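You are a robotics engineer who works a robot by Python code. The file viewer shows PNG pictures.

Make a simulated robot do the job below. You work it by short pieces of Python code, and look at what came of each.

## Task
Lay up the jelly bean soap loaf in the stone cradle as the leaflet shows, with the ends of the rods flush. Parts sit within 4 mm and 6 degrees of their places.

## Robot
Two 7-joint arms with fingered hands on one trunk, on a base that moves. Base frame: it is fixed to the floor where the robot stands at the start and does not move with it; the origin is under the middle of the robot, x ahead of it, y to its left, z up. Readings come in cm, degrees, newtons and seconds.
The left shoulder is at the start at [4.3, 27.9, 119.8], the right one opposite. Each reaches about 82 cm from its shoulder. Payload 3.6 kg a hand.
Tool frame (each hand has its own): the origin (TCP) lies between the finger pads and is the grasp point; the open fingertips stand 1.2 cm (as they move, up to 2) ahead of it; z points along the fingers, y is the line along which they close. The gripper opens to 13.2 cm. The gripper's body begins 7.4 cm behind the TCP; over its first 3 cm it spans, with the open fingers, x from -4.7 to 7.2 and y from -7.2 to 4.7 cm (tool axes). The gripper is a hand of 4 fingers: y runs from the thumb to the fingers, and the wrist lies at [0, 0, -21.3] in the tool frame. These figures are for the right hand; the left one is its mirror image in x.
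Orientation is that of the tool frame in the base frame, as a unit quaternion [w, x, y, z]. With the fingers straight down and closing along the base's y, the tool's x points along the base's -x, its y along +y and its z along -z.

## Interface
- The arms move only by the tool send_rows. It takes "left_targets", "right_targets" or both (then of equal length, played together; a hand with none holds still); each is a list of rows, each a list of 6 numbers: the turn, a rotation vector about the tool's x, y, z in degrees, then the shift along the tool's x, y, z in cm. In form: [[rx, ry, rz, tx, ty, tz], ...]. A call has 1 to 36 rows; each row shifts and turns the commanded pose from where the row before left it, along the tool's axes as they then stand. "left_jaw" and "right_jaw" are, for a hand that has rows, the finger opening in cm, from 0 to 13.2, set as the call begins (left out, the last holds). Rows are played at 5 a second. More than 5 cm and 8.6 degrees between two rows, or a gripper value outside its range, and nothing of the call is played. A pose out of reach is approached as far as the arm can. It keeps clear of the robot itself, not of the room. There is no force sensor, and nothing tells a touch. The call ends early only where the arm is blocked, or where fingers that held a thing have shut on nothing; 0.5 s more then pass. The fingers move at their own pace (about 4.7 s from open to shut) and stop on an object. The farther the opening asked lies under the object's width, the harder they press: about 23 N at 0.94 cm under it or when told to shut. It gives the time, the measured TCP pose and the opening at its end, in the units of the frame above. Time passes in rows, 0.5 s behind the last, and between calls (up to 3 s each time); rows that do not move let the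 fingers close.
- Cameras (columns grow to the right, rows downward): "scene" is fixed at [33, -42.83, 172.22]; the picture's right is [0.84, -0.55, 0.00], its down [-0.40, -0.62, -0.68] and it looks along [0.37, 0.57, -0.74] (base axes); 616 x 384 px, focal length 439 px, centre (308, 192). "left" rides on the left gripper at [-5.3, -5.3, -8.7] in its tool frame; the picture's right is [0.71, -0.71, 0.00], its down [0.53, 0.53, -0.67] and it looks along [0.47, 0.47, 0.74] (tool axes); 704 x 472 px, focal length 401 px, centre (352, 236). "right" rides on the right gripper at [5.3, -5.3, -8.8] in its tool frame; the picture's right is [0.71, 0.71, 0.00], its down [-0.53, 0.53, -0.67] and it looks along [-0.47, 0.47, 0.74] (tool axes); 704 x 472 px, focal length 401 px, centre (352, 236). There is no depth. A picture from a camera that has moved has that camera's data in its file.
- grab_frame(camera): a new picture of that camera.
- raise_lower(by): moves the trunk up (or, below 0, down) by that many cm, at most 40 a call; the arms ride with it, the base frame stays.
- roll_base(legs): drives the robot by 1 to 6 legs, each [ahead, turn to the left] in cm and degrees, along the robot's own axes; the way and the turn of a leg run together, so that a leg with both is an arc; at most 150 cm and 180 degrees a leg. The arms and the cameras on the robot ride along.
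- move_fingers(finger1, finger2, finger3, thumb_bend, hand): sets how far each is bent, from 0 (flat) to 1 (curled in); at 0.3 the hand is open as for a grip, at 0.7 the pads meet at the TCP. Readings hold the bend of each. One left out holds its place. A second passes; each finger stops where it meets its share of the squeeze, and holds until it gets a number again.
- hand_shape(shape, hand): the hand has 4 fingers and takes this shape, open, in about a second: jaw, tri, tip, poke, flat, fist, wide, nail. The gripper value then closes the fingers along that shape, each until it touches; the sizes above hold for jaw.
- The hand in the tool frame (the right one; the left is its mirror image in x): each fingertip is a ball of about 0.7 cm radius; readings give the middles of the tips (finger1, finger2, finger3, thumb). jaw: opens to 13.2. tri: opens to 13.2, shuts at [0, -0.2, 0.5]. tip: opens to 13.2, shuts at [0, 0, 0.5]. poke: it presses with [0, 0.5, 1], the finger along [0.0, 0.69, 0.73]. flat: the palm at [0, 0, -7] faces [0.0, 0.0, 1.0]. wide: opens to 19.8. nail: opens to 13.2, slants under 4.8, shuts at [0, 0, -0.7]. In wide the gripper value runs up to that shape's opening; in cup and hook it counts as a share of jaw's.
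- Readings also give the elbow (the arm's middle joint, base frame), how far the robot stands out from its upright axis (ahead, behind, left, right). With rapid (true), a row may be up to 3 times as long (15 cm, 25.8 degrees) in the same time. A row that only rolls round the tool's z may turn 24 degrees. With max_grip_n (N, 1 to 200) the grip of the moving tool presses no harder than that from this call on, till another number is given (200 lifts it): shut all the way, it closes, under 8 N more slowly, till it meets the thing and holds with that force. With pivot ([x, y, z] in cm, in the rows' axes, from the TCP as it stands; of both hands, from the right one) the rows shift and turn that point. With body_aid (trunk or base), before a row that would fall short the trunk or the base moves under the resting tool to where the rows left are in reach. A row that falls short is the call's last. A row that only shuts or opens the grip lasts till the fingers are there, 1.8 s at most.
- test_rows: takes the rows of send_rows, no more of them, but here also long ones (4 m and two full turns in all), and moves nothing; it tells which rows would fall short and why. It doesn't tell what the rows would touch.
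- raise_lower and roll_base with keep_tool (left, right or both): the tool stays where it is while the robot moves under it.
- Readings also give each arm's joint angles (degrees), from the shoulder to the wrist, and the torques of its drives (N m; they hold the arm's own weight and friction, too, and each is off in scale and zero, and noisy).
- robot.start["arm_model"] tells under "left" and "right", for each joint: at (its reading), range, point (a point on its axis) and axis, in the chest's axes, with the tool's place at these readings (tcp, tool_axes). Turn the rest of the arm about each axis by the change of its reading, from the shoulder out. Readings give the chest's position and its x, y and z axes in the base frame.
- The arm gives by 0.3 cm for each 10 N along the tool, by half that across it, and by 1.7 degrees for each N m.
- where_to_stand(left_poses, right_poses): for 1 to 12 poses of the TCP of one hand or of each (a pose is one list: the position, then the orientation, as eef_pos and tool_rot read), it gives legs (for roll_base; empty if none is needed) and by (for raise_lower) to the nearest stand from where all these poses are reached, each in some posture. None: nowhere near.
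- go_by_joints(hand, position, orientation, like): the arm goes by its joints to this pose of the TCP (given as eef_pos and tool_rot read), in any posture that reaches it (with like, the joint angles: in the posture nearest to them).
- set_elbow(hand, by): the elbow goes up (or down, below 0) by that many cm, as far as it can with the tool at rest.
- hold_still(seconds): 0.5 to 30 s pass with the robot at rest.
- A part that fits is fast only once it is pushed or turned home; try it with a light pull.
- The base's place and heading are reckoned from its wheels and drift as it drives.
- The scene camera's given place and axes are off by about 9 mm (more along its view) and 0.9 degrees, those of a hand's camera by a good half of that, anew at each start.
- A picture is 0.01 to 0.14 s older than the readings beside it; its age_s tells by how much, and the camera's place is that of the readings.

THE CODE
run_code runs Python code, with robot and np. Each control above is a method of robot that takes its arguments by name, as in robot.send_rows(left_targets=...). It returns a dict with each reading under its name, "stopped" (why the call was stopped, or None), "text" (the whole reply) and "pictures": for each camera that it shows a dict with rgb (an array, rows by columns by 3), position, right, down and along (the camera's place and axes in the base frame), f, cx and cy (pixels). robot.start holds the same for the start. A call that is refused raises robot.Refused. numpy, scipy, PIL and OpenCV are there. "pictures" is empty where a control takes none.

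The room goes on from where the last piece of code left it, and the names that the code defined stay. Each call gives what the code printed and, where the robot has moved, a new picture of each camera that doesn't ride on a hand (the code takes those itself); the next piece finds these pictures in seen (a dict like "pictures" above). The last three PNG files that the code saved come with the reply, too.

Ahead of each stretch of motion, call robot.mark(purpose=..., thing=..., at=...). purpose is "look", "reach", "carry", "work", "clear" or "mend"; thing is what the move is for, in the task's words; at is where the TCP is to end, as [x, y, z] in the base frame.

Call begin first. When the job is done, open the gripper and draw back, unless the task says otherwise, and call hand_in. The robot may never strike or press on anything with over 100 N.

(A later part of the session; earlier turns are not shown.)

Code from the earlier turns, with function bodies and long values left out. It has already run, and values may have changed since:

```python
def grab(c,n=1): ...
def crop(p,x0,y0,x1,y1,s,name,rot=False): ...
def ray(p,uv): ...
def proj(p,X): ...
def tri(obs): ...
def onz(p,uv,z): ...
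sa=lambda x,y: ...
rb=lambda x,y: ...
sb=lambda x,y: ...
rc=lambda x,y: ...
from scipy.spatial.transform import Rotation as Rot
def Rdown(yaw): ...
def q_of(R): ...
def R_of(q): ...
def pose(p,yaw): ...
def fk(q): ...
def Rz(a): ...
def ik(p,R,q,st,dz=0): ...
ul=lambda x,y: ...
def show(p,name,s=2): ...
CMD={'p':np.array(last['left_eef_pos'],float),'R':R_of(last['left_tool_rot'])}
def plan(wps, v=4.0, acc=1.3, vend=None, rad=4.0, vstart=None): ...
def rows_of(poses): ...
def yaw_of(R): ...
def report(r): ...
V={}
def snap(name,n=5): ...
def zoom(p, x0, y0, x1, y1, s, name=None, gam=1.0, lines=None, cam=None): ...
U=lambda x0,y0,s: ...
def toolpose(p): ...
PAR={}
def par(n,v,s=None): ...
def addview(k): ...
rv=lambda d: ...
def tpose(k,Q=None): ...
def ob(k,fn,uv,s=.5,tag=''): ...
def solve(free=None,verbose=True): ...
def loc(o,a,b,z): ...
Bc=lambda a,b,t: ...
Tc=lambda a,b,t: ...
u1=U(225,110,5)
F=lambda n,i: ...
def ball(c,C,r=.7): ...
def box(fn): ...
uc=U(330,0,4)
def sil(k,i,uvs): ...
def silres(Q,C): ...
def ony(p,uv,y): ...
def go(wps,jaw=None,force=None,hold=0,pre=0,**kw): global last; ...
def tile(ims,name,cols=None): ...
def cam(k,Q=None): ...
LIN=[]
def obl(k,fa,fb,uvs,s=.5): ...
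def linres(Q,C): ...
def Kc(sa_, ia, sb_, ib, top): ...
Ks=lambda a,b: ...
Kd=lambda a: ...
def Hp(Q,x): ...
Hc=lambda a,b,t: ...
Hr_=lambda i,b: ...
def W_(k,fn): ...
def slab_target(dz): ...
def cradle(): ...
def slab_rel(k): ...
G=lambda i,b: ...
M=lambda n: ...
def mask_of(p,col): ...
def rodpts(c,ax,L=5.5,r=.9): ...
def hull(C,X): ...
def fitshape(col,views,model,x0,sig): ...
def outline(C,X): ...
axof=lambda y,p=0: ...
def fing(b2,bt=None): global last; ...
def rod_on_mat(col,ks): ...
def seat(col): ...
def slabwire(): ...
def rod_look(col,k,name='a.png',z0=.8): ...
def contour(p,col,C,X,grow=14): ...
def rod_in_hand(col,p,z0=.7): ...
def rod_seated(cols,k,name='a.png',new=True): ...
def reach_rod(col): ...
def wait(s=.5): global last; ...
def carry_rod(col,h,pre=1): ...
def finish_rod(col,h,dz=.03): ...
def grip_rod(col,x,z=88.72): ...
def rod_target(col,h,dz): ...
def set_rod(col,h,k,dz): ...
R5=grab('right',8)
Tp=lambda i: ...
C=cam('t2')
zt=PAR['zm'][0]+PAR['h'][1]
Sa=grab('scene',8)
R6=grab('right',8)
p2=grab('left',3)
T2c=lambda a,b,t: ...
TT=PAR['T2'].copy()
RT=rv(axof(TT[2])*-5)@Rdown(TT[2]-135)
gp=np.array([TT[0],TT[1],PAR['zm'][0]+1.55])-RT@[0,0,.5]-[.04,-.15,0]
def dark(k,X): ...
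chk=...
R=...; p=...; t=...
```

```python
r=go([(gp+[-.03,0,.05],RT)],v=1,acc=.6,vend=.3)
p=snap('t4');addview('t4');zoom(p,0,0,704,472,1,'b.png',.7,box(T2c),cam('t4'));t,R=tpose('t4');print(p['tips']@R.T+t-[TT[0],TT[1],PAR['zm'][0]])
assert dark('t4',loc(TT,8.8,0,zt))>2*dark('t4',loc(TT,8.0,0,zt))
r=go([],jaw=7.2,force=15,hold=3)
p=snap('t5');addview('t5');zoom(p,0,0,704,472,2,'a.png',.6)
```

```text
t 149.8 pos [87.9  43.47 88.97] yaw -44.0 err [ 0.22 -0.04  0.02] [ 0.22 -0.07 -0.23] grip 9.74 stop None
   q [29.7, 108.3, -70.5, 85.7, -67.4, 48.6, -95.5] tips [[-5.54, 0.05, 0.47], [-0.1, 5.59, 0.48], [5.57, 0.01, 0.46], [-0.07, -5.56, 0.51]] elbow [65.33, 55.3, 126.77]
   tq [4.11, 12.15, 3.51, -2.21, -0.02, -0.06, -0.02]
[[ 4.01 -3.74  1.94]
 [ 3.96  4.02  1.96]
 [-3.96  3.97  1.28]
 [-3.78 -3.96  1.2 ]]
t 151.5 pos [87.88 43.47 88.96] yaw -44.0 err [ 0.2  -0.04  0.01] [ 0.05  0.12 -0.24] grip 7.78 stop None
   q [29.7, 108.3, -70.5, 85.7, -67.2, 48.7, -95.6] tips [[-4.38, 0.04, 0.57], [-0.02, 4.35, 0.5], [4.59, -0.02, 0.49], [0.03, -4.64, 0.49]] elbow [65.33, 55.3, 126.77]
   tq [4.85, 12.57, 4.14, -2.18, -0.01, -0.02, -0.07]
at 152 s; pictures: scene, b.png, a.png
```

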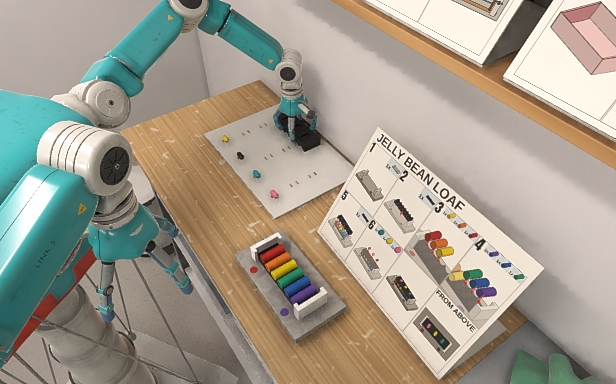

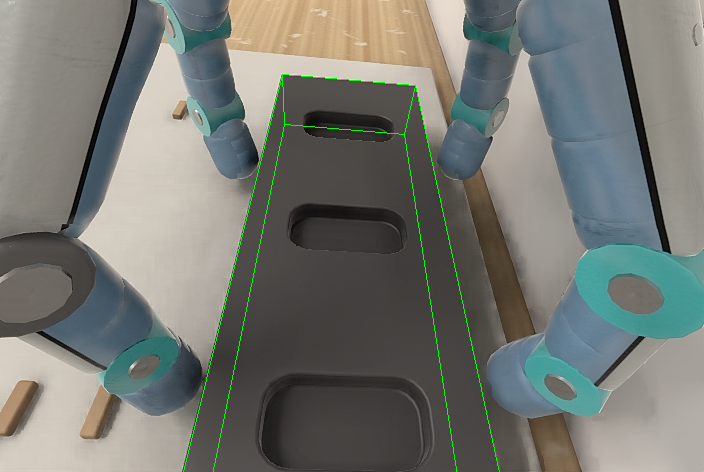

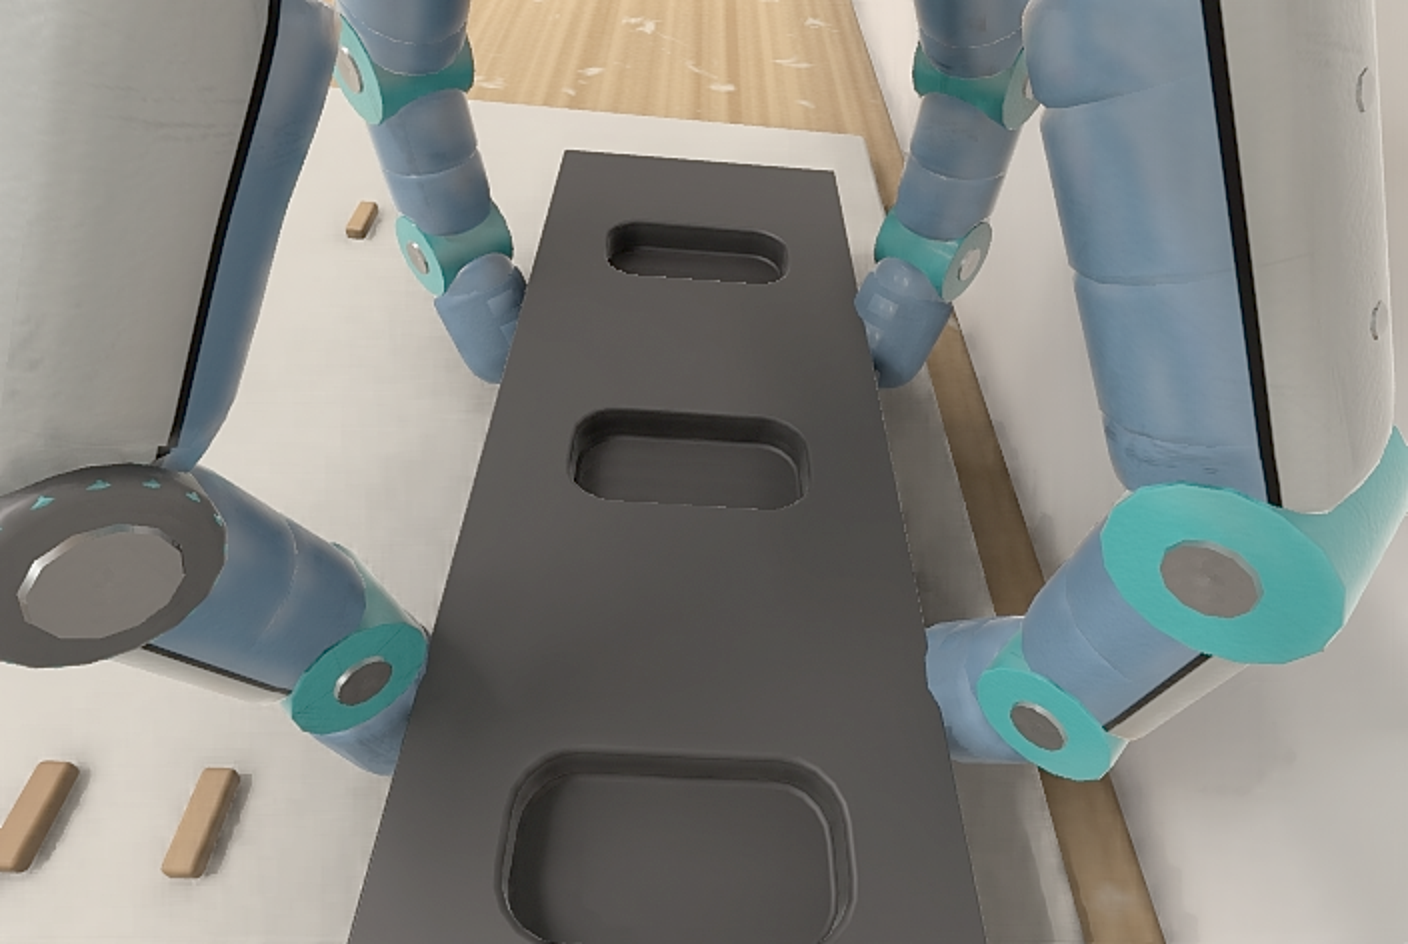

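```python
robot.mark(purpose='carry',thing='top slab',at=[58,1.6,92.4])
p0=CMD['p'].copy()
r=go([(p0+[-.4,0,2.5],RT)],v=1,acc=.5)
p=snap('t6');addview('t6')
m=lambda k:(V[k]['rgb'][:,200:500].max(2)<70)
iou=(m('t5')&m('t6')).sum()/(m('t5')|m('t6')).sum();print(iou);zoom(p,0,0,704,472,1,'c.png',.6)
if iou>.9:
    RC=Rz(90.75-TT[2])@RT
    r=go([((83,41,97),RT),((62,24,101),RC),((58.05,1.7,100.5),RC),((58.05,1.7,98.8),RC)],v=4,acc=.9,vend=.6,rad=9)
    p=snap('t7');addview('t7')
    stone=[[Ks(*c)(PAR) for c in((0,1),(1,1),(1,-1),(0,-1))]]
    zoom(p,0,0,704,472,2,'a.png',.7,cradle()[:2]+stone,cam('t7'))
    R7=grab('right',8);zoom(R7,150,110,420,330,5,'b.png',.7)
```

```text
t 153.0 pos [87.38 43.46 91.46] yaw -44.0 err [ 0.1  -0.05  0.01] [ 0.11 -0.02 -0.24] grip 7.78 stop None
   q [30.4, 111.6, -69.3, 88.2, -66.6, 50.8, -95.3] tips [[-4.38, 0.04, 0.57], [-0.02, 4.35, 0.5], [4.59, -0.02, 0.49], [0.03, -4.64, 0.49]] elbow [64.32, 55.66, 128.27]
   tq [5.15, 12.29, 4.37, -2.39, -0.02, -0.08, -0.09]
0.9538216871231486
t 157.5 pos [58.2   1.45 98.71] yaw -44.0 err [ 0.15 -0.25 -0.09] [-0.06  0.17  0.15] grip 7.72 stop None
   q [69.2, 52.9, -56.7, 104.0, -99.3, 100.2, -15.2] tips [[-4.38, 0.04, 0.57], [0.02, 4.43, 0.49], [4.54, -0.07, 0.46], [-0.03, -4.59, 0.49]] elbow [68.01, 28.04, 116.22]
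   tq [14.07, 4.58, 6.29, 1.09, -0.11, -0.01, 0.01]
at 158 s; pictures: scene, c.png, a.png, b.png
```

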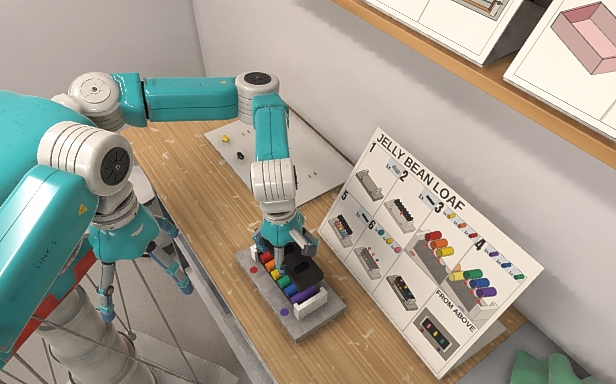

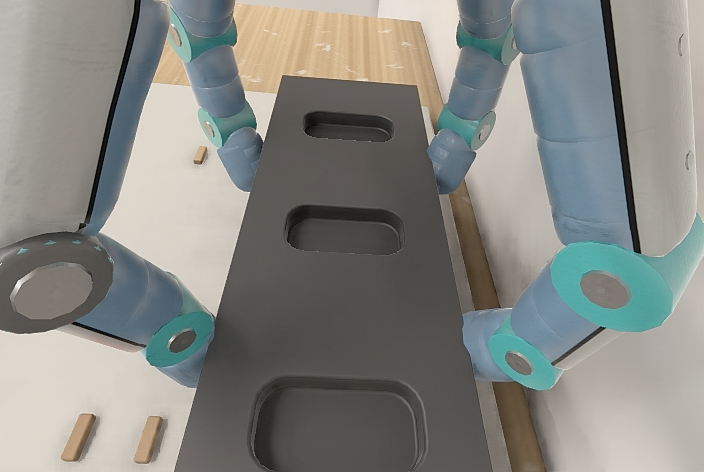

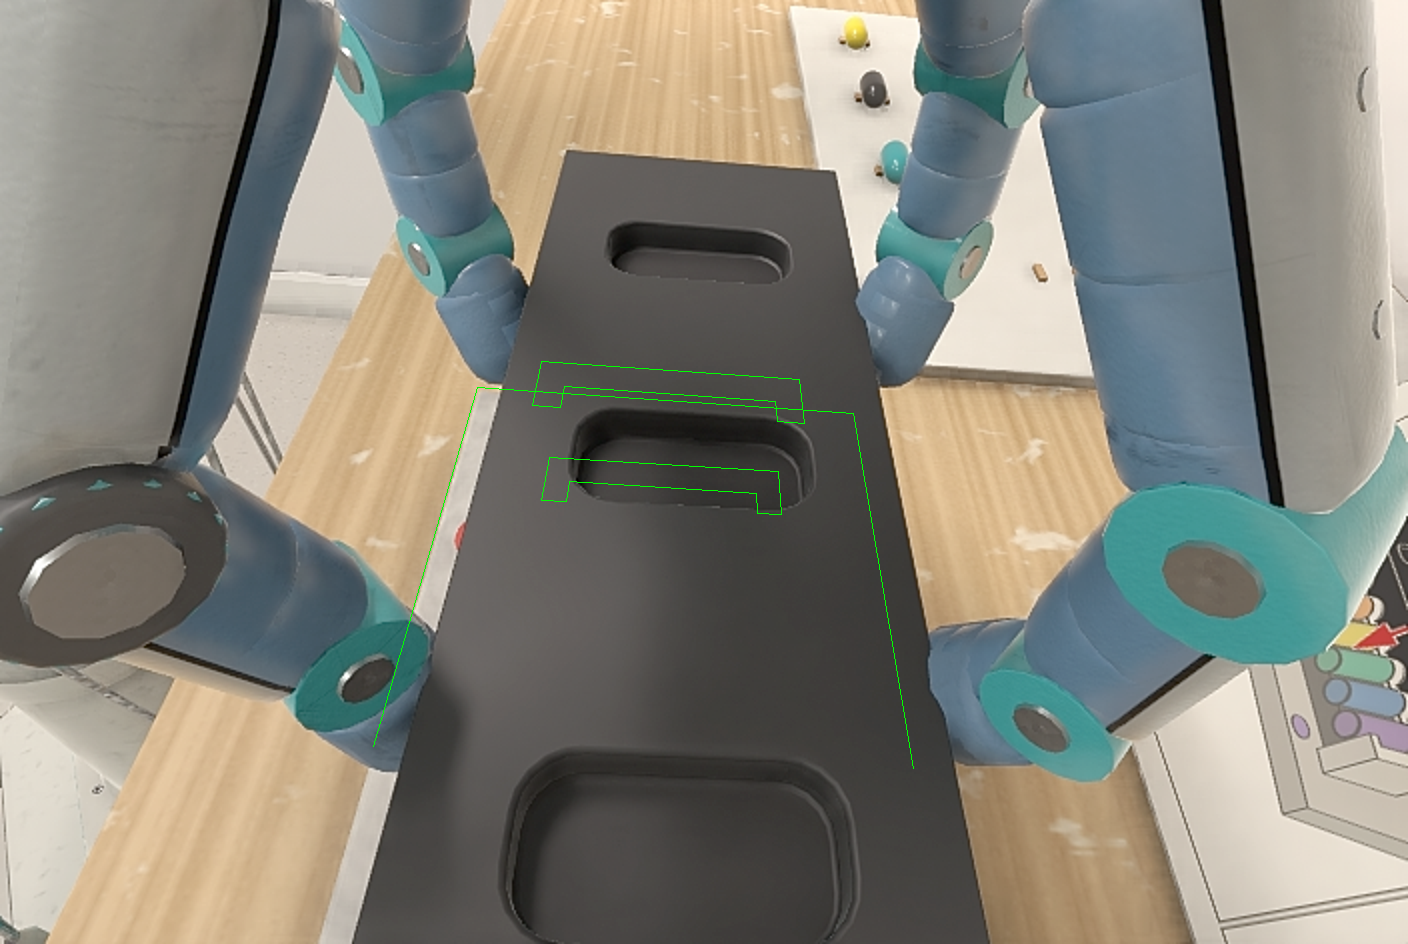

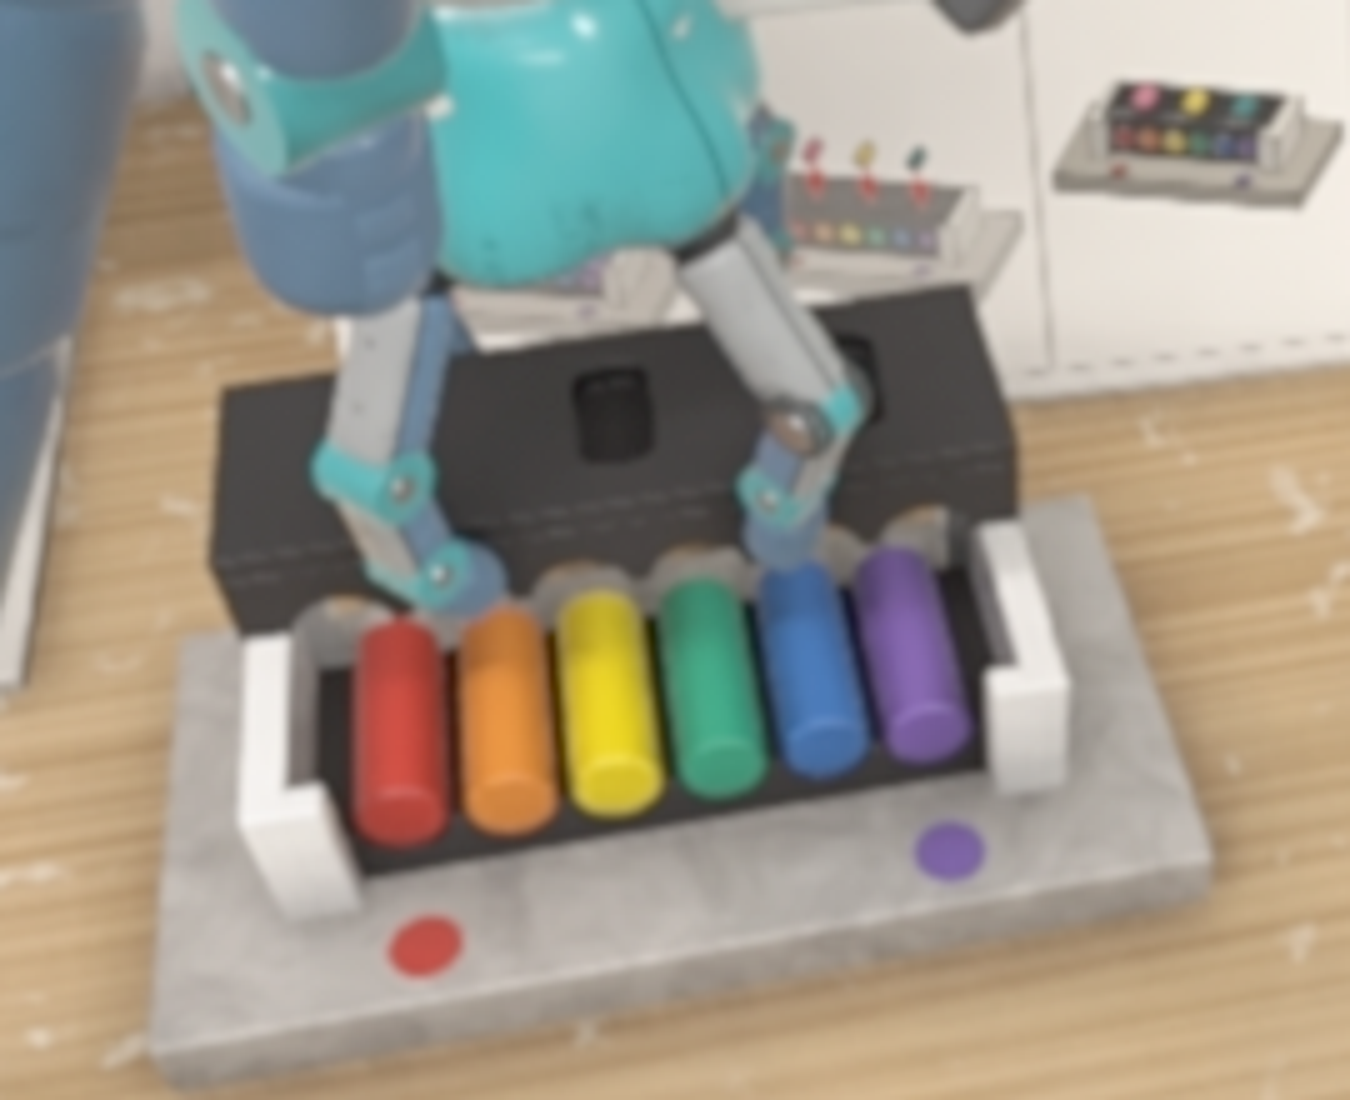

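```python
from scipy.ndimage import map_coordinates,gaussian_filter
def edgepts(img,C,A,B,ts,w=5):
    g=gaussian_filter(img['rgb'].astype(float).mean(2),.6);o=[]
    a,b=proj(C,A),proj(C,B);d=(b-a)/np.linalg.norm(b-a);n=np.array([-d[1],d[0]])
    for t in ts:
        u=proj(C,A+(B-A)*t);s=np.arange(-w,w+.01,.1);P_=u+s[:,None]*n-.5
        v=np.mean([map_coordinates(g,(P_+j*d)[:,::-1].T,order=1,mode='nearest') for j in(-1,0,1)],0);gr=np.abs(np.gradient(gaussian_filter(v,4)));o.append(u+s[np.argmax(gr)]*n)
    return np.array(o)
t5,R5_=tpose('t5');HT0=(R5_.T@(np.array([TT[0],TT[1],PAR['zm'][0]])-t5),R5_.T@Rz(TT[2]))
par('Jt',[0,0,0],[.3,.3,.07]);par('Jr',[0,0,0],[.6,.6,2])
Jp=lambda Q,x:HT0[0]+HT0[1]@(Q['Jt']+rv(Q['Jr'])@np.array(x))
Jc=lambda a,b,t:(lambda Q:Jp(Q,[a*Q['LW'][0]/2,b*Q['LW'][1]/2,t*Q['h'][1]]))
def hand_edges(k):
    global LIN
    LIN[:]=[l for l in LIN if not getattr(l[1],'J',0)]
    for fa,fb,ts in [(Jc(1,1,1),Jc(1,-1,1),[.1,.3,.5,.7,.9]),(Jc(1,1,1),Jc(-.6,1,1),[.04,.1,.16,.55,.62,.7,.93,.97]),(Jc(1,-1,1),Jc(-.6,-1,1),[.04,.1,.16,.55,.62,.7,.93,.97])]:
        fa.J=1;obl('tool',fa,fb,edgepts(V[k],cam('tool'),fa(PAR),fb(PAR),ts,6),.6)
def right_edges(k,Rimg,which):
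    for ca,cb,ts in which:
        fa,fb=W_(k,Jc(*ca)),W_(k,Jc(*cb));obl('R',fa,fb,edgepts(Rimg,cam('R'),fa(PAR),fb(PAR),ts,3),.6)
hand_edges('t7')
right_edges('t7',R7,[((1,1,1),(1,-1,1),[.2,.5,.8]),((-1,1,1),(-1,-1,1),[.2,.5,.8]),((1,-1,1),(-1,-1,1),[.05,.1,.45,.85,.95])])
ob('t7',Ks(1,1),ul(476,388),.8);obl('t7',Ks(1,1),Ks(0,1),[ul(444,500),ul(321,940)],.8);ob('t7',M('matNL'),ul(790,7),1.)
solve(verbose=False)
for n in['mt','mr','K','Ki','LW','zs','Jt','Jr','dt_t7','dr_t7']:print(n,PAR[n])
print(linres(PAR,{})[-34:])
def top_rel(k):
    for a_,b2 in((1,1),(1,-1),(-1,-1),(-1,1)):
        x=W_(k,Jc(a_,b2,0))(PAR)-[PAR['K'][0],PAR['K'][1],PAR['zs'][0]];print('  corner',Rz(-PAR['K'][2])@x)
top_rel('t7')
def top_target(dz):
    R=Rz(PAR['K'][2])@(HT0[1]@rv(PAR['Jr'])).T;return np.array([PAR['K'][0],PAR['K'][1],PAR['zs'][0]+dz])-R@Jp(PAR,[0,0,0]),R
pt,R=top_target(4.35);print(pt,yaw_of(R),np.degrees(Rot.from_matrix(R@CMD['R'].T).as_rotvec()))
```

```text
code15:33: RuntimeWarning: invalid value encountered in sqrt
  PAR.update(un(s.x));sd=np.sqrt(np.diag(np.linalg.pinv(s.jac.T@s.jac)))
mt [-0.2   0.05  0.46]
mr [-0.1  -0.05 -0.28]
K [58.03  1.53 90.76]
Ki [8.5  2.88]
LW [16.72  5.55]
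zs [88.18]
Jt [-0.1   0.03  0.02]
Jr [-0.58  0.   -0.64]
dt_t7 [-0.01  0.02 -0.  ]
dr_t7 [ 0.03 -0.   -0.04]
[ 0.55  0.24  0.09 -0.23 -0.21 -0.12  0.02 -0.03  0.28  0.45  0.71  0.22 -0.73 -0.31 -0.27 -0.08  0.06 -0.27 -0.12 -0.22  0.21  0.15  0.1   0.07 -0.06 -0.41
 -0.4   0.1  -0.01  0.08  0.44 -0.1   1.03 -1.5 ]
  corner [8.17 2.5  8.41]
  corner [ 8.14 -3.05  8.46]
  corner [-8.58 -2.96  8.5 ]
  corner [-8.55  2.59  8.46]
[58.03  1.7  94.57] -43.77037747366914 [0.09 0.63 0.4 ]
at 158 s; pictures: none, as the robot has not moved
```

```python
R=rv([0,-.2,-.12])@R
r=go([(pt-[.11,-.19,-.02],R)],v=1.2,acc=.6,vend=.3)
p=snap('t8');addview('t8');R8=grab('right',8)
def stone_edges(k):
    for fa,fb,ts in [(Ks(1,1),Ks(0,1),SE[0]),(Ks(1,1),Ks(1,0),SE[1])]:
        if len(ts): obl(k,fa,fb,edgepts(V[k],cam(k),fa(PAR),fb(PAR),ts,3),.7)
top_rel('t8')
zoom(p,0,0,704,472,2,'a.png',.9,cradle()[:2]+stone,cam('t8'))
Jw=lambda k:box(lambda a,b,t:W_(k,Jc(a,b,t)))
zoom(R8,170,150,400,330,6,'b.png',.7,Jw('t8')[:1],cam('R'))
```

```text
t 159.4 pos [58.06  1.76 94.53] yaw -44.1 err [ 0.14 -0.13 -0.06] [ 0.07  0.27 -0.22] grip 7.71 stop None
   q [65.4, 51.8, -59.1, 103.5, -103.0, 96.4, -15.6] tips [[-4.48, 0.02, 0.41], [0.02, 4.43, 0.49], [4.54, -0.07, 0.46], [-0.03, -4.59, 0.49]] elbow [67.7, 27.98, 114.42]
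   tq [13.72, 4.6, 6.07, 1.44, -0.01, 0.04, -0.01]
  corner [8.35 2.7  4.29]
  corner [ 8.32 -2.85  4.28]
  corner [-8.4  -2.75  4.25]
  corner [-8.36  2.8   4.26]
at 159 s; pictures: scene, a.png, b.png
```

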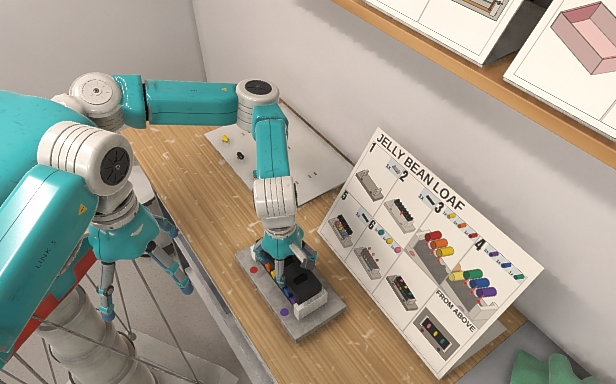

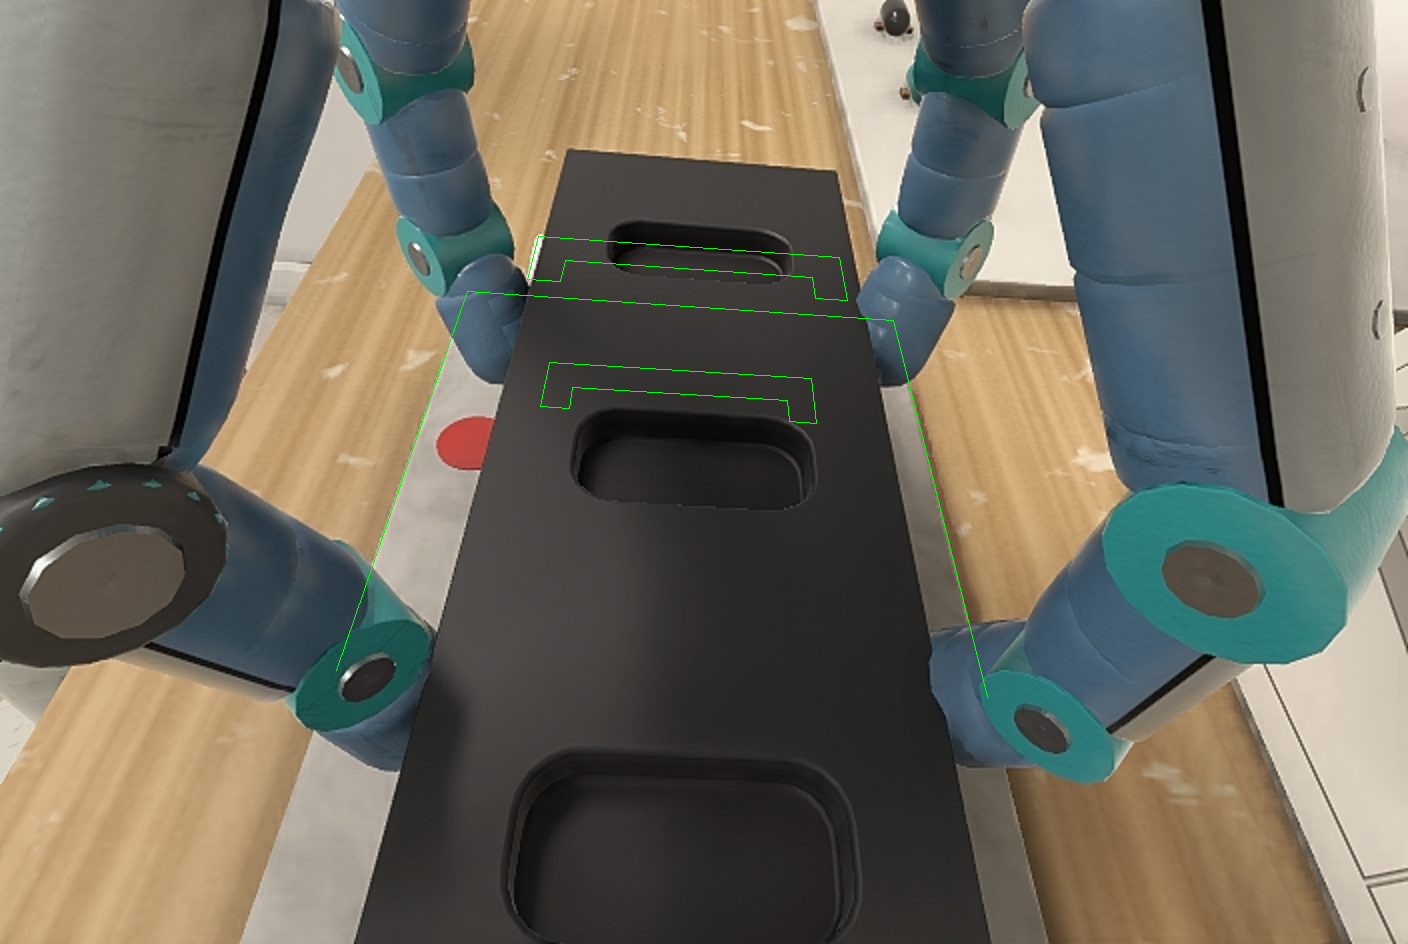

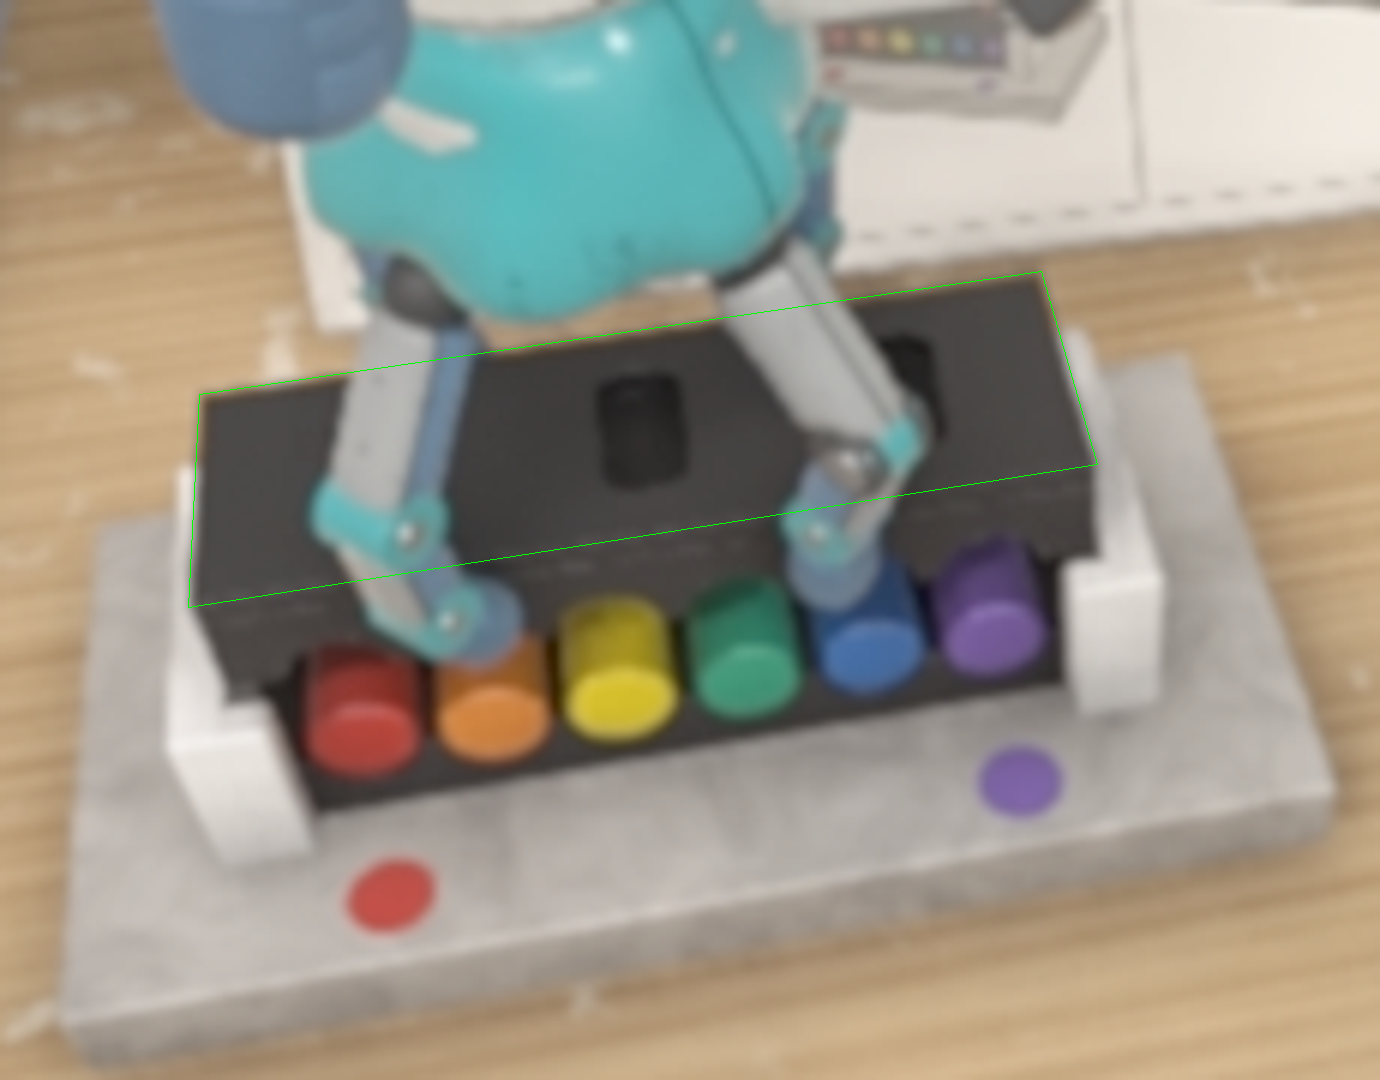

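```python
hand_edges('t8')
right_edges('t8',R8,[((1,1,1),(1,-1,1),[.75,.9]),((-1,1,1),(-1,-1,1),[.8,.9]),((1,-1,1),(-1,-1,1),[.05,.1,.45,.85,.95])])
for s in(1,-1):
    fa,fb=Ks(1,s),Ks(-.3,s);obl('t8',fa,fb,edgepts(V['t8'],cam('t8'),fa(PAR),fb(PAR),[.32,.4,.48,.56,.9,.94,.98],3),.8)
ob('t8',Kc(1,1,1,1,1),ul(536,235),.8);ob('t8',Kd(1),ul(471,443),1.)
solve(verbose=False)
for n in['K','Jt','Jr','dt_t8','dr_t8']:print(n,PAR[n])
print(linres(PAR,{})[-23:]);top_rel('t8')
pt,R=top_target(3.3);t,Rm=tpose('t8');off=t-CMD['p'];dy=yaw_of(R)-yaw_of(Rm);print(pt-off-CMD['p'],dy)
assert np.abs((pt-off-CMD['p'])[:2]).max()<.2 and abs(dy)<.8
Rn=Rz(dy*.8)@CMD['R']
r=go([(pt-off+[0,0,.8],Rn),(pt-off,Rn)],v=.3,acc=.3,rad=.1)
p=snap('t9');addview('t9');R9=grab('right',8);top_rel('t9')
zoom(p,0,0,704,472,1,'a.png',.9,Jw('t9')[:1]+stone,cam('t9'))
zoom(R9,170,150,400,330,5,'b.png',.7,Jw('t9')[:1],cam('R'))
```

```text
K [58.02  1.52 90.76]
Jt [-0.1   0.03  0.03]
Jr [-0.27 -0.05 -0.71]
dt_t8 [ 0.03  0.02 -0.04]
dr_t8 [ 0.01 -0.   -0.01]
[ 0.31  0.28 -0.09 -0.26  0.42  0.4   0.43  0.44  0.4  -0.35 -0.29 -0.24 -0.19  0.13  0.19  0.37  0.28 -0.1  -0.35 -0.22  0.04  0.04  0.04]
  corner [8.38 2.65 4.25]
  corner [ 8.34 -2.9   4.21]
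  corner [-8.38 -2.78  4.16]
  corner [-8.34  2.77  4.2 ]
[-0.08  0.01 -0.91] 0.43921015883540804
t 160.9 pos [58.04  1.73 93.4 ] yaw -43.5 err [ 0.2  -0.16 -0.28] [ 0.03 -0.09  0.04] grip 7.71 stop None
   q [64.6, 51.5, -59.7, 103.7, -104.3, 95.6, -14.8] tips [[-4.48, 0.02, 0.41], [0.02, 4.43, 0.49], [4.54, -0.07, 0.46], [-0.03, -4.59, 0.49]] elbow [67.57, 28.47, 113.7]
   tq [14.0, 4.3, 6.09, 0.93, -0.05, 0.06, 0.01]
  corner [8.39 2.85 3.26]
  corner [ 8.4  -2.7   3.26]
  corner [-8.31 -2.74  3.24]
  corner [-8.33  2.81  3.24]
at 161 s; pictures: scene, a.png, b.png
```

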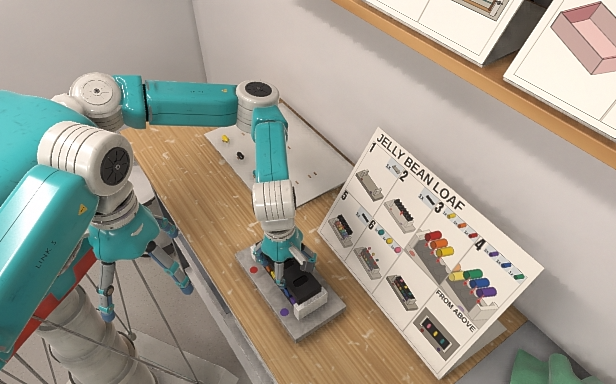

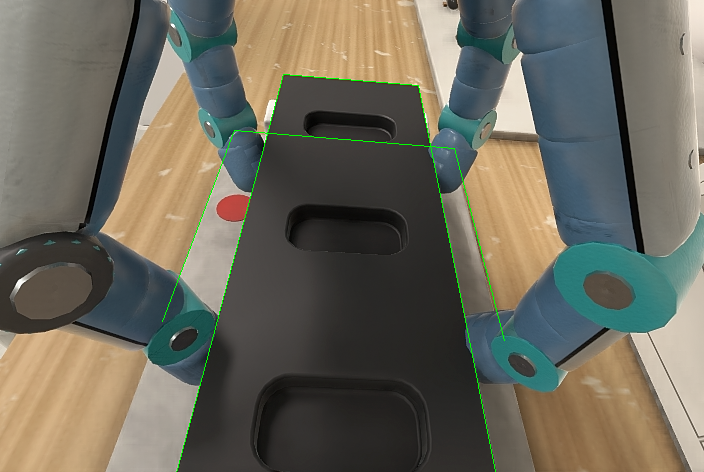

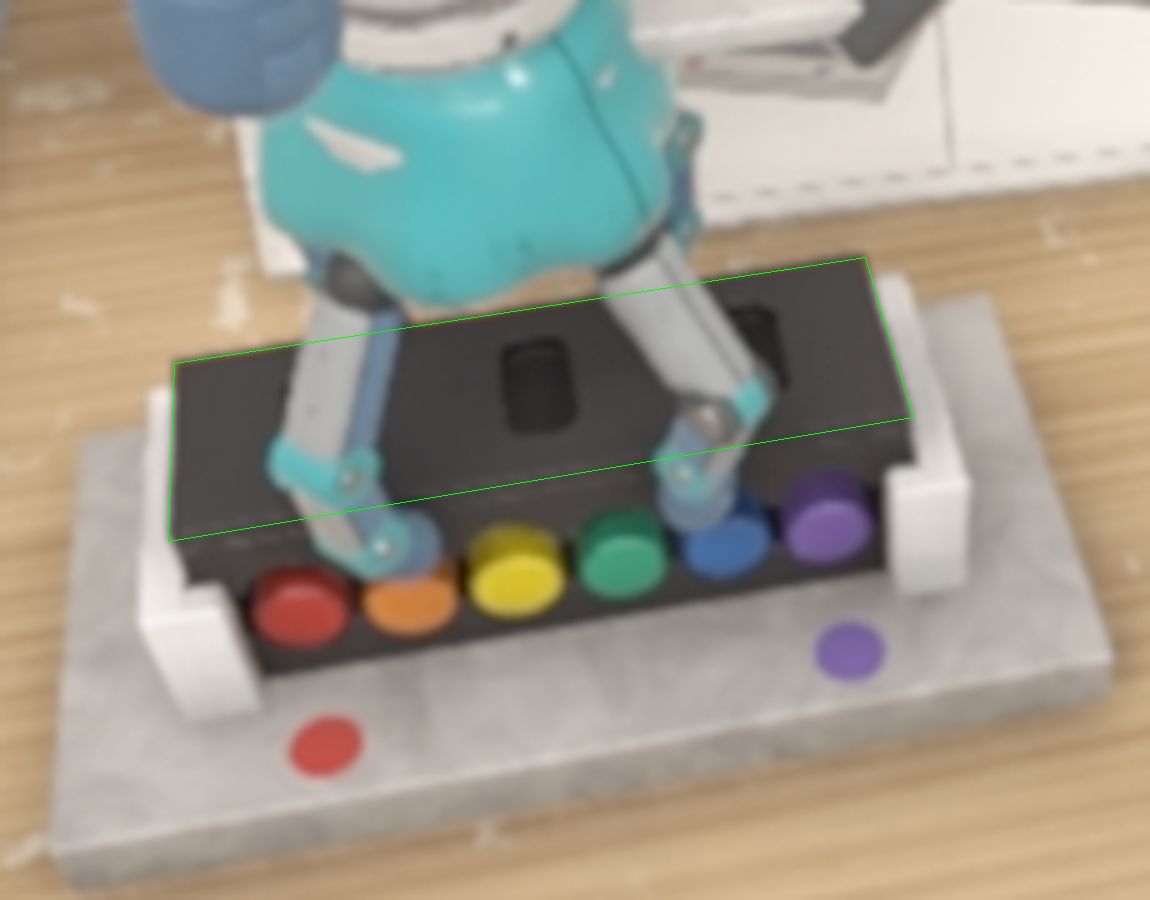

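```python
r=go([(CMD['p']+[0.02,-.02,-1.22],CMD['R'])],v=.35,acc=.3,vend=.1)
p=snap('t10');addview('t10');R9=grab('right',8);top_rel('t10')
zoom(p,0,0,704,472,1,'a.png',.9,Jw('t10')[:1]+stone,cam('t10'))
zoom(R9,170,170,400,330,6,'b.png',.55)
```

```text
t 162.6 pos [58.1   1.65 92.4 ] yaw -43.6 err [ 0.24 -0.22 -0.06] [-0.01 -0.2  -0.11] grip 7.74 stop None
   q [63.7, 51.0, -60.4, 103.1, -105.4, 94.5, -15.1] tips [[-4.48, 0.02, 0.41], [0.02, 4.43, 0.49], [4.54, -0.07, 0.46], [-0.03, -4.59, 0.49]] elbow [67.53, 28.24, 113.26]
   tq [14.19, 4.16, 6.12, 1.39, -0.2, -0.01, 0.0]
  corner [8.31 2.74 2.2 ]
  corner [ 8.32 -2.81  2.2 ]
  corner [-8.39 -2.84  2.21]
  corner [-8.4   2.71  2.2 ]
at 163 s; pictures: scene, a.png, b.png
```

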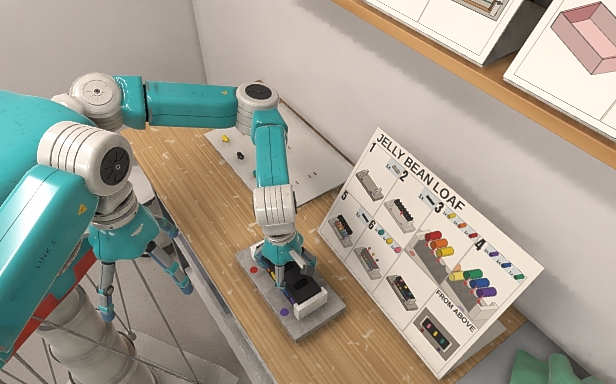

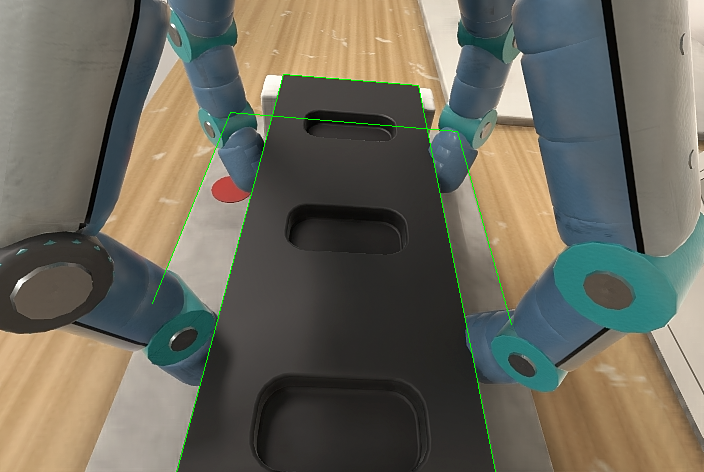

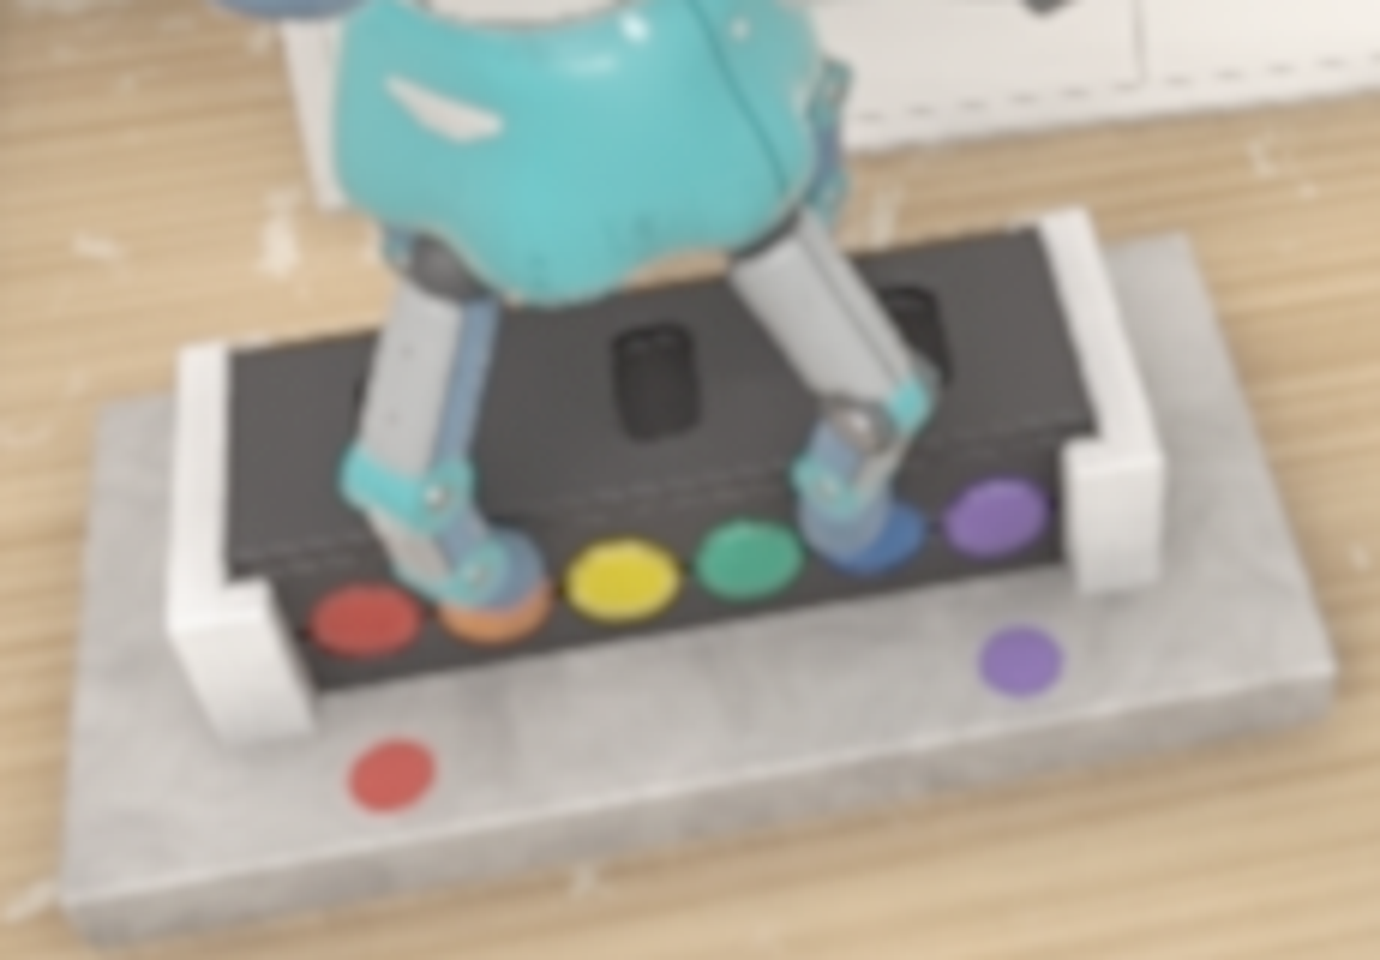

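```python
r=go([(CMD['p']+[0,0,-.24],CMD['R'])],v=.15,acc=.2)
p=snap('t11');addview('t11');top_rel('t11')
SPH=np.array([[np.cos(a)*np.cos(b),np.sin(a)*np.cos(b),np.sin(b)] for b in np.linspace(-np.pi/2,np.pi/2,15) for a in np.linspace(0,2*np.pi,28,endpoint=False)])
def beanpts(c,ax,L=2.9,r=.75): return np.vstack([c+s*ax*(L/2-r)+SPH*r for s in(1,-1)])
BEAN={}
for col,xy,ks in [('pink',(68.7,25),['v0','v13','orange1','orange2','r3']),('teal',(68.6,34),['v0','orange1','orange2']),('yellow',(68.5,52),['v0','v2','r1','r2','yellow1','yellow2'])]:
    x,e=fitshape(col,[(V[k],cam(k)) for k in ks],lambda x:beanpts(x[:3],axof(x[3]),x[4],x[5]),[*xy,87.6,90.7,2.9,.75],[1,1,.3,5,.3,.1]);BEAN[col]=x;print(col,x,round(e,2))
x=BEAN['pink'];y=BEAN['yellow']
tile([zoom(V['orange2'],160,125,260,215,7,None,.8,[outline(cam('orange2'),beanpts(x[:3],axof(x[3]),x[4],x[5]))],cam('orange2')),zoom(V['yellow2'],185,115,285,205,7,None,.8,[outline(cam('yellow2'),beanpts(y[:3],axof(y[3]),y[4],y[5]))],cam('yellow2'))],'a.png')
C=cam('t5')
for xy in [(568,460),(812,465),(690,411),(690,506),(495,860),(858,870),(680,753)]:print(xy,Rz(-TT[2])@(onz(C,ul(*xy),zt)-[TT[0],TT[1],0]))
for dz in(.4,.5,.6):print(dz,[Rz(-TT[2])@(onz(C,ul(*xy),zt-dz)-[TT[0],TT[1],0]) for xy in[(690,440),(680,778)]])
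```

```text
t 163.7 pos [58.12  1.65 92.35] yaw -43.6 err [ 0.26 -0.22  0.13] [-0.08 -0.05 -0.11] grip 7.7 stop None
   q [63.6, 51.1, -60.4, 103.0, -105.4, 94.3, -15.3] tips [[-4.48, 0.02, 0.41], [0.02, 4.43, 0.49], [4.54, -0.07, 0.46], [-0.03, -4.59, 0.49]] elbow [67.78, 28.42, 113.28]
   tq [12.31, 5.3, 4.62, 0.49, -0.45, 0.05, 0.02]
  corner [8.31 2.73 2.14]
  corner [ 8.32 -2.83  2.13]
  corner [-8.4  -2.85  2.15]
  corner [-8.4   2.7   2.16]
pink [68.95 25.3  87.51 91.12  2.91  0.7 ] 0.27
teal [68.77 34.26 87.57 91.83  2.77  0.51] 0.42
yellow [68.57 52.24 87.51 93.4   2.88  0.67] 0.23
(568, 460) [-0.29  1.73 89.23]
(812, 465) [-0.11 -1.57 89.23]
(690, 411) [ 0.8   0.12 89.23]
(690, 506) [-0.96  0.1  89.23]
(495, 860) [-5.28  1.83 89.23]
(858, 870) [-5.28 -1.54 89.23]
(680, 753) [-4.22  0.16 89.23]
0.4 [array([ 0.62,  0.08, 88.83]), array([-4.32,  0.13, 88.83])]
0.5 [array([ 0.71,  0.08, 88.73]), array([-4.28,  0.12, 88.73])]
0.6 [array([ 0.81,  0.07, 88.63]), array([-4.24,  0.12, 88.63])]
at 164 s; pictures: scene, a.png
```

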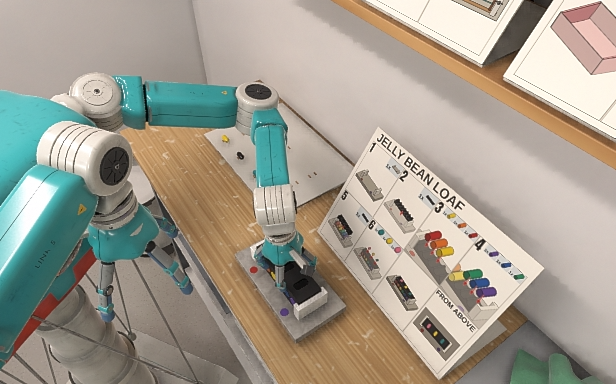

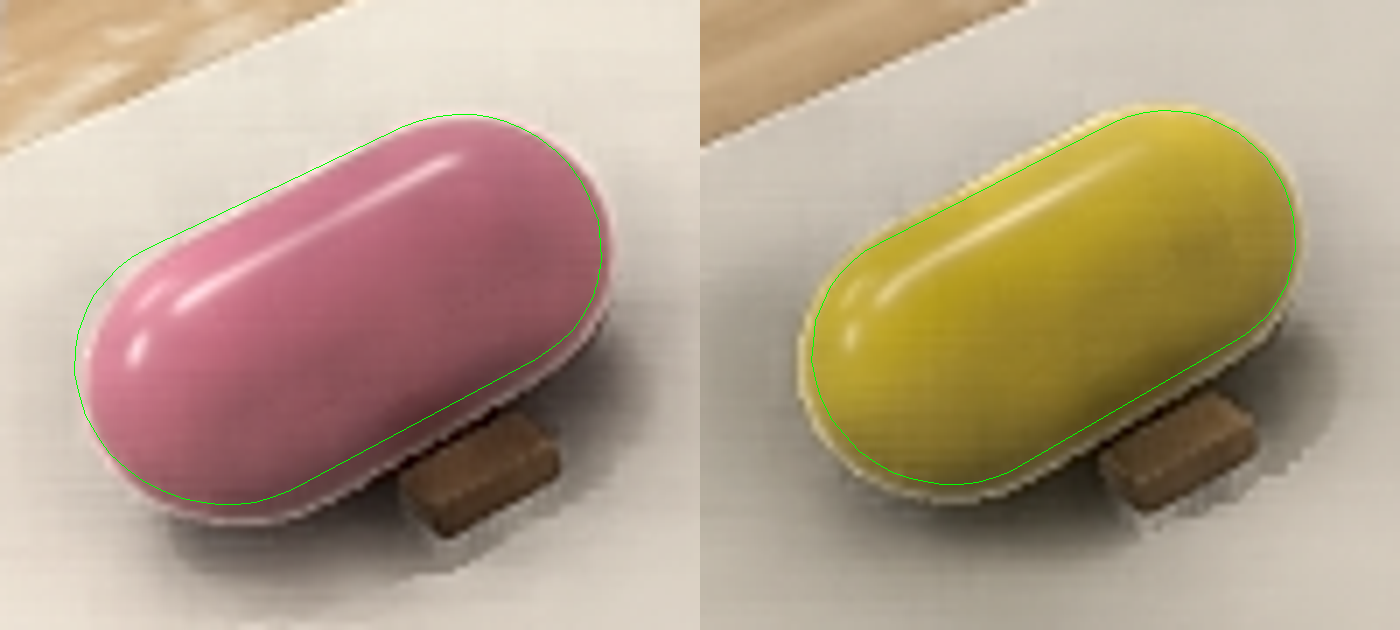

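```python
robot.mark(purpose='clear',thing='top slab',at=[58,3,100])
p0=CMD['p'].copy()
r=go([(p0+[0,0,5],CMD['R']),((58.5,3,100.5),-55)],jaw=9.4,pre=3,v=3,acc=1,vstart=.5,rad=3)
robot.mark(purpose='reach',thing='pink jelly bean',at=[68.95,25.3,88.3])
last=robot.hand_shape(shape='tip',hand='left');report(last)
p=snap('u1');addview('u1')
par('T3',[58.05,1.5,90.76]);par('z3',PAR['zs'][0]+2.13+2.38)
T3c=lambda a,b,t=1:(lambda Q:loc(Q['T3'],a*Q['LW'][0]/2,b*Q['LW'][1]/2,Q['z3'][0]-(1-t)*Q['h'][1]))
zoom(p,0,0,704,472,2,'a.png',.7,box(T3c)[:1],cam('u1'))
def bean_R(col): 
    yaw,tl={'pink':(-89.3,4),'teal':(90.7,4),'yellow':(90.7,-4)}[col];return rv(axof(.7)*tl)@Rdown(yaw)
def bean_gp(col,x,dz): return np.array([x[0],x[1],PAR['zm'][0]+.98+dz])-bean_R(col)@[0,0,.5]
def bean_on_mat(col,k):
    x,e=fitshape(col,[(V[k],cam(k))],lambda x:beanpts(x[:3],axof(x[3]),2.95+2*x[4],.7+x[4]),[*BEAN[col][:2],87.55,90.7,0],[1,1,.02,3,.04]);print(col,x,round(e,2))
    zoom(V[k],150,100,554,472,2,'b.png',.8,[outline(cam(k),beanpts(x[:3],axof(x[3]),2.95,.7))],cam(k));return x
Rb=bean_R('pink');g=bean_gp('pink',BEAN['pink'],2.6)-[.08,-.13,0]
r=go([((65,20,99),Rb),(g+[0,0,4],Rb),(g,Rb)],jaw=3.0,force=5,v=3,acc=.8,vend=.5,rad=6,hold=1)
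p=snap('pinkb1');addview('pinkb1');x=bean_on_mat('pink','pinkb1')
R9=grab('right',8);zoom(R9,170,170,400,330,5,'c.png',.55)
```

```text
t 167.3 pos [ 58.76   2.82 100.39] yaw -54.8 err [ 0.26 -0.18 -0.11] [-0.1   0.31  0.23] grip 9.43 stop None
   q [68.6, 56.7, -53.8, 104.3, -92.9, 99.5, -28.5] tips [[-5.27, 0.04, 0.51], [0.0, 5.31, 0.45], [5.45, 0.01, 0.5], [0.03, -5.36, 0.53]] elbow [68.52, 29.85, 117.03]
   tq [12.84, 4.59, 6.08, 0.74, 0.04, -0.11, -0.06]
t 168.2 pos [ 58.74   2.81 100.43] yaw -54.8 err [ 0.24 -0.19 -0.07] [-0.1   0.31  0.23] grip 13.14 stop None
   q [68.7, 56.6, -53.8, 104.3, -92.9, 99.5, -28.4] tips [[-9.51, 0.03, -0.9], [0.03, 7.2, 0.56], [9.15, -0.04, -0.66], [0.03, -7.22, 0.54]] elbow [68.65, 29.56, 117.53]
t 171.6 pos [68.84 25.23 90.79] yaw -89.3 err [-0.03 -0.16 -0.12] [-0.11 -0.03  0.03] grip 3.01 stop None
   q [35.6, 94.5, -50.8, 120.6, -92.9, 75.4, -85.1] tips [[-9.66, 0.07, -0.88], [0.02, 2.11, 0.48], [9.59, -0.03, -0.88], [-0.03, -2.11, 0.44]] elbow [67.87, 51.11, 121.46]
   tq [7.14, 8.26, 4.98, -0.13, 0.06, 0.08, -0.04]
pink [68.83 25.24 87.55 89.51  0.01] 0.11
at 172 s; pictures: scene, a.png, b.png, c.png
```

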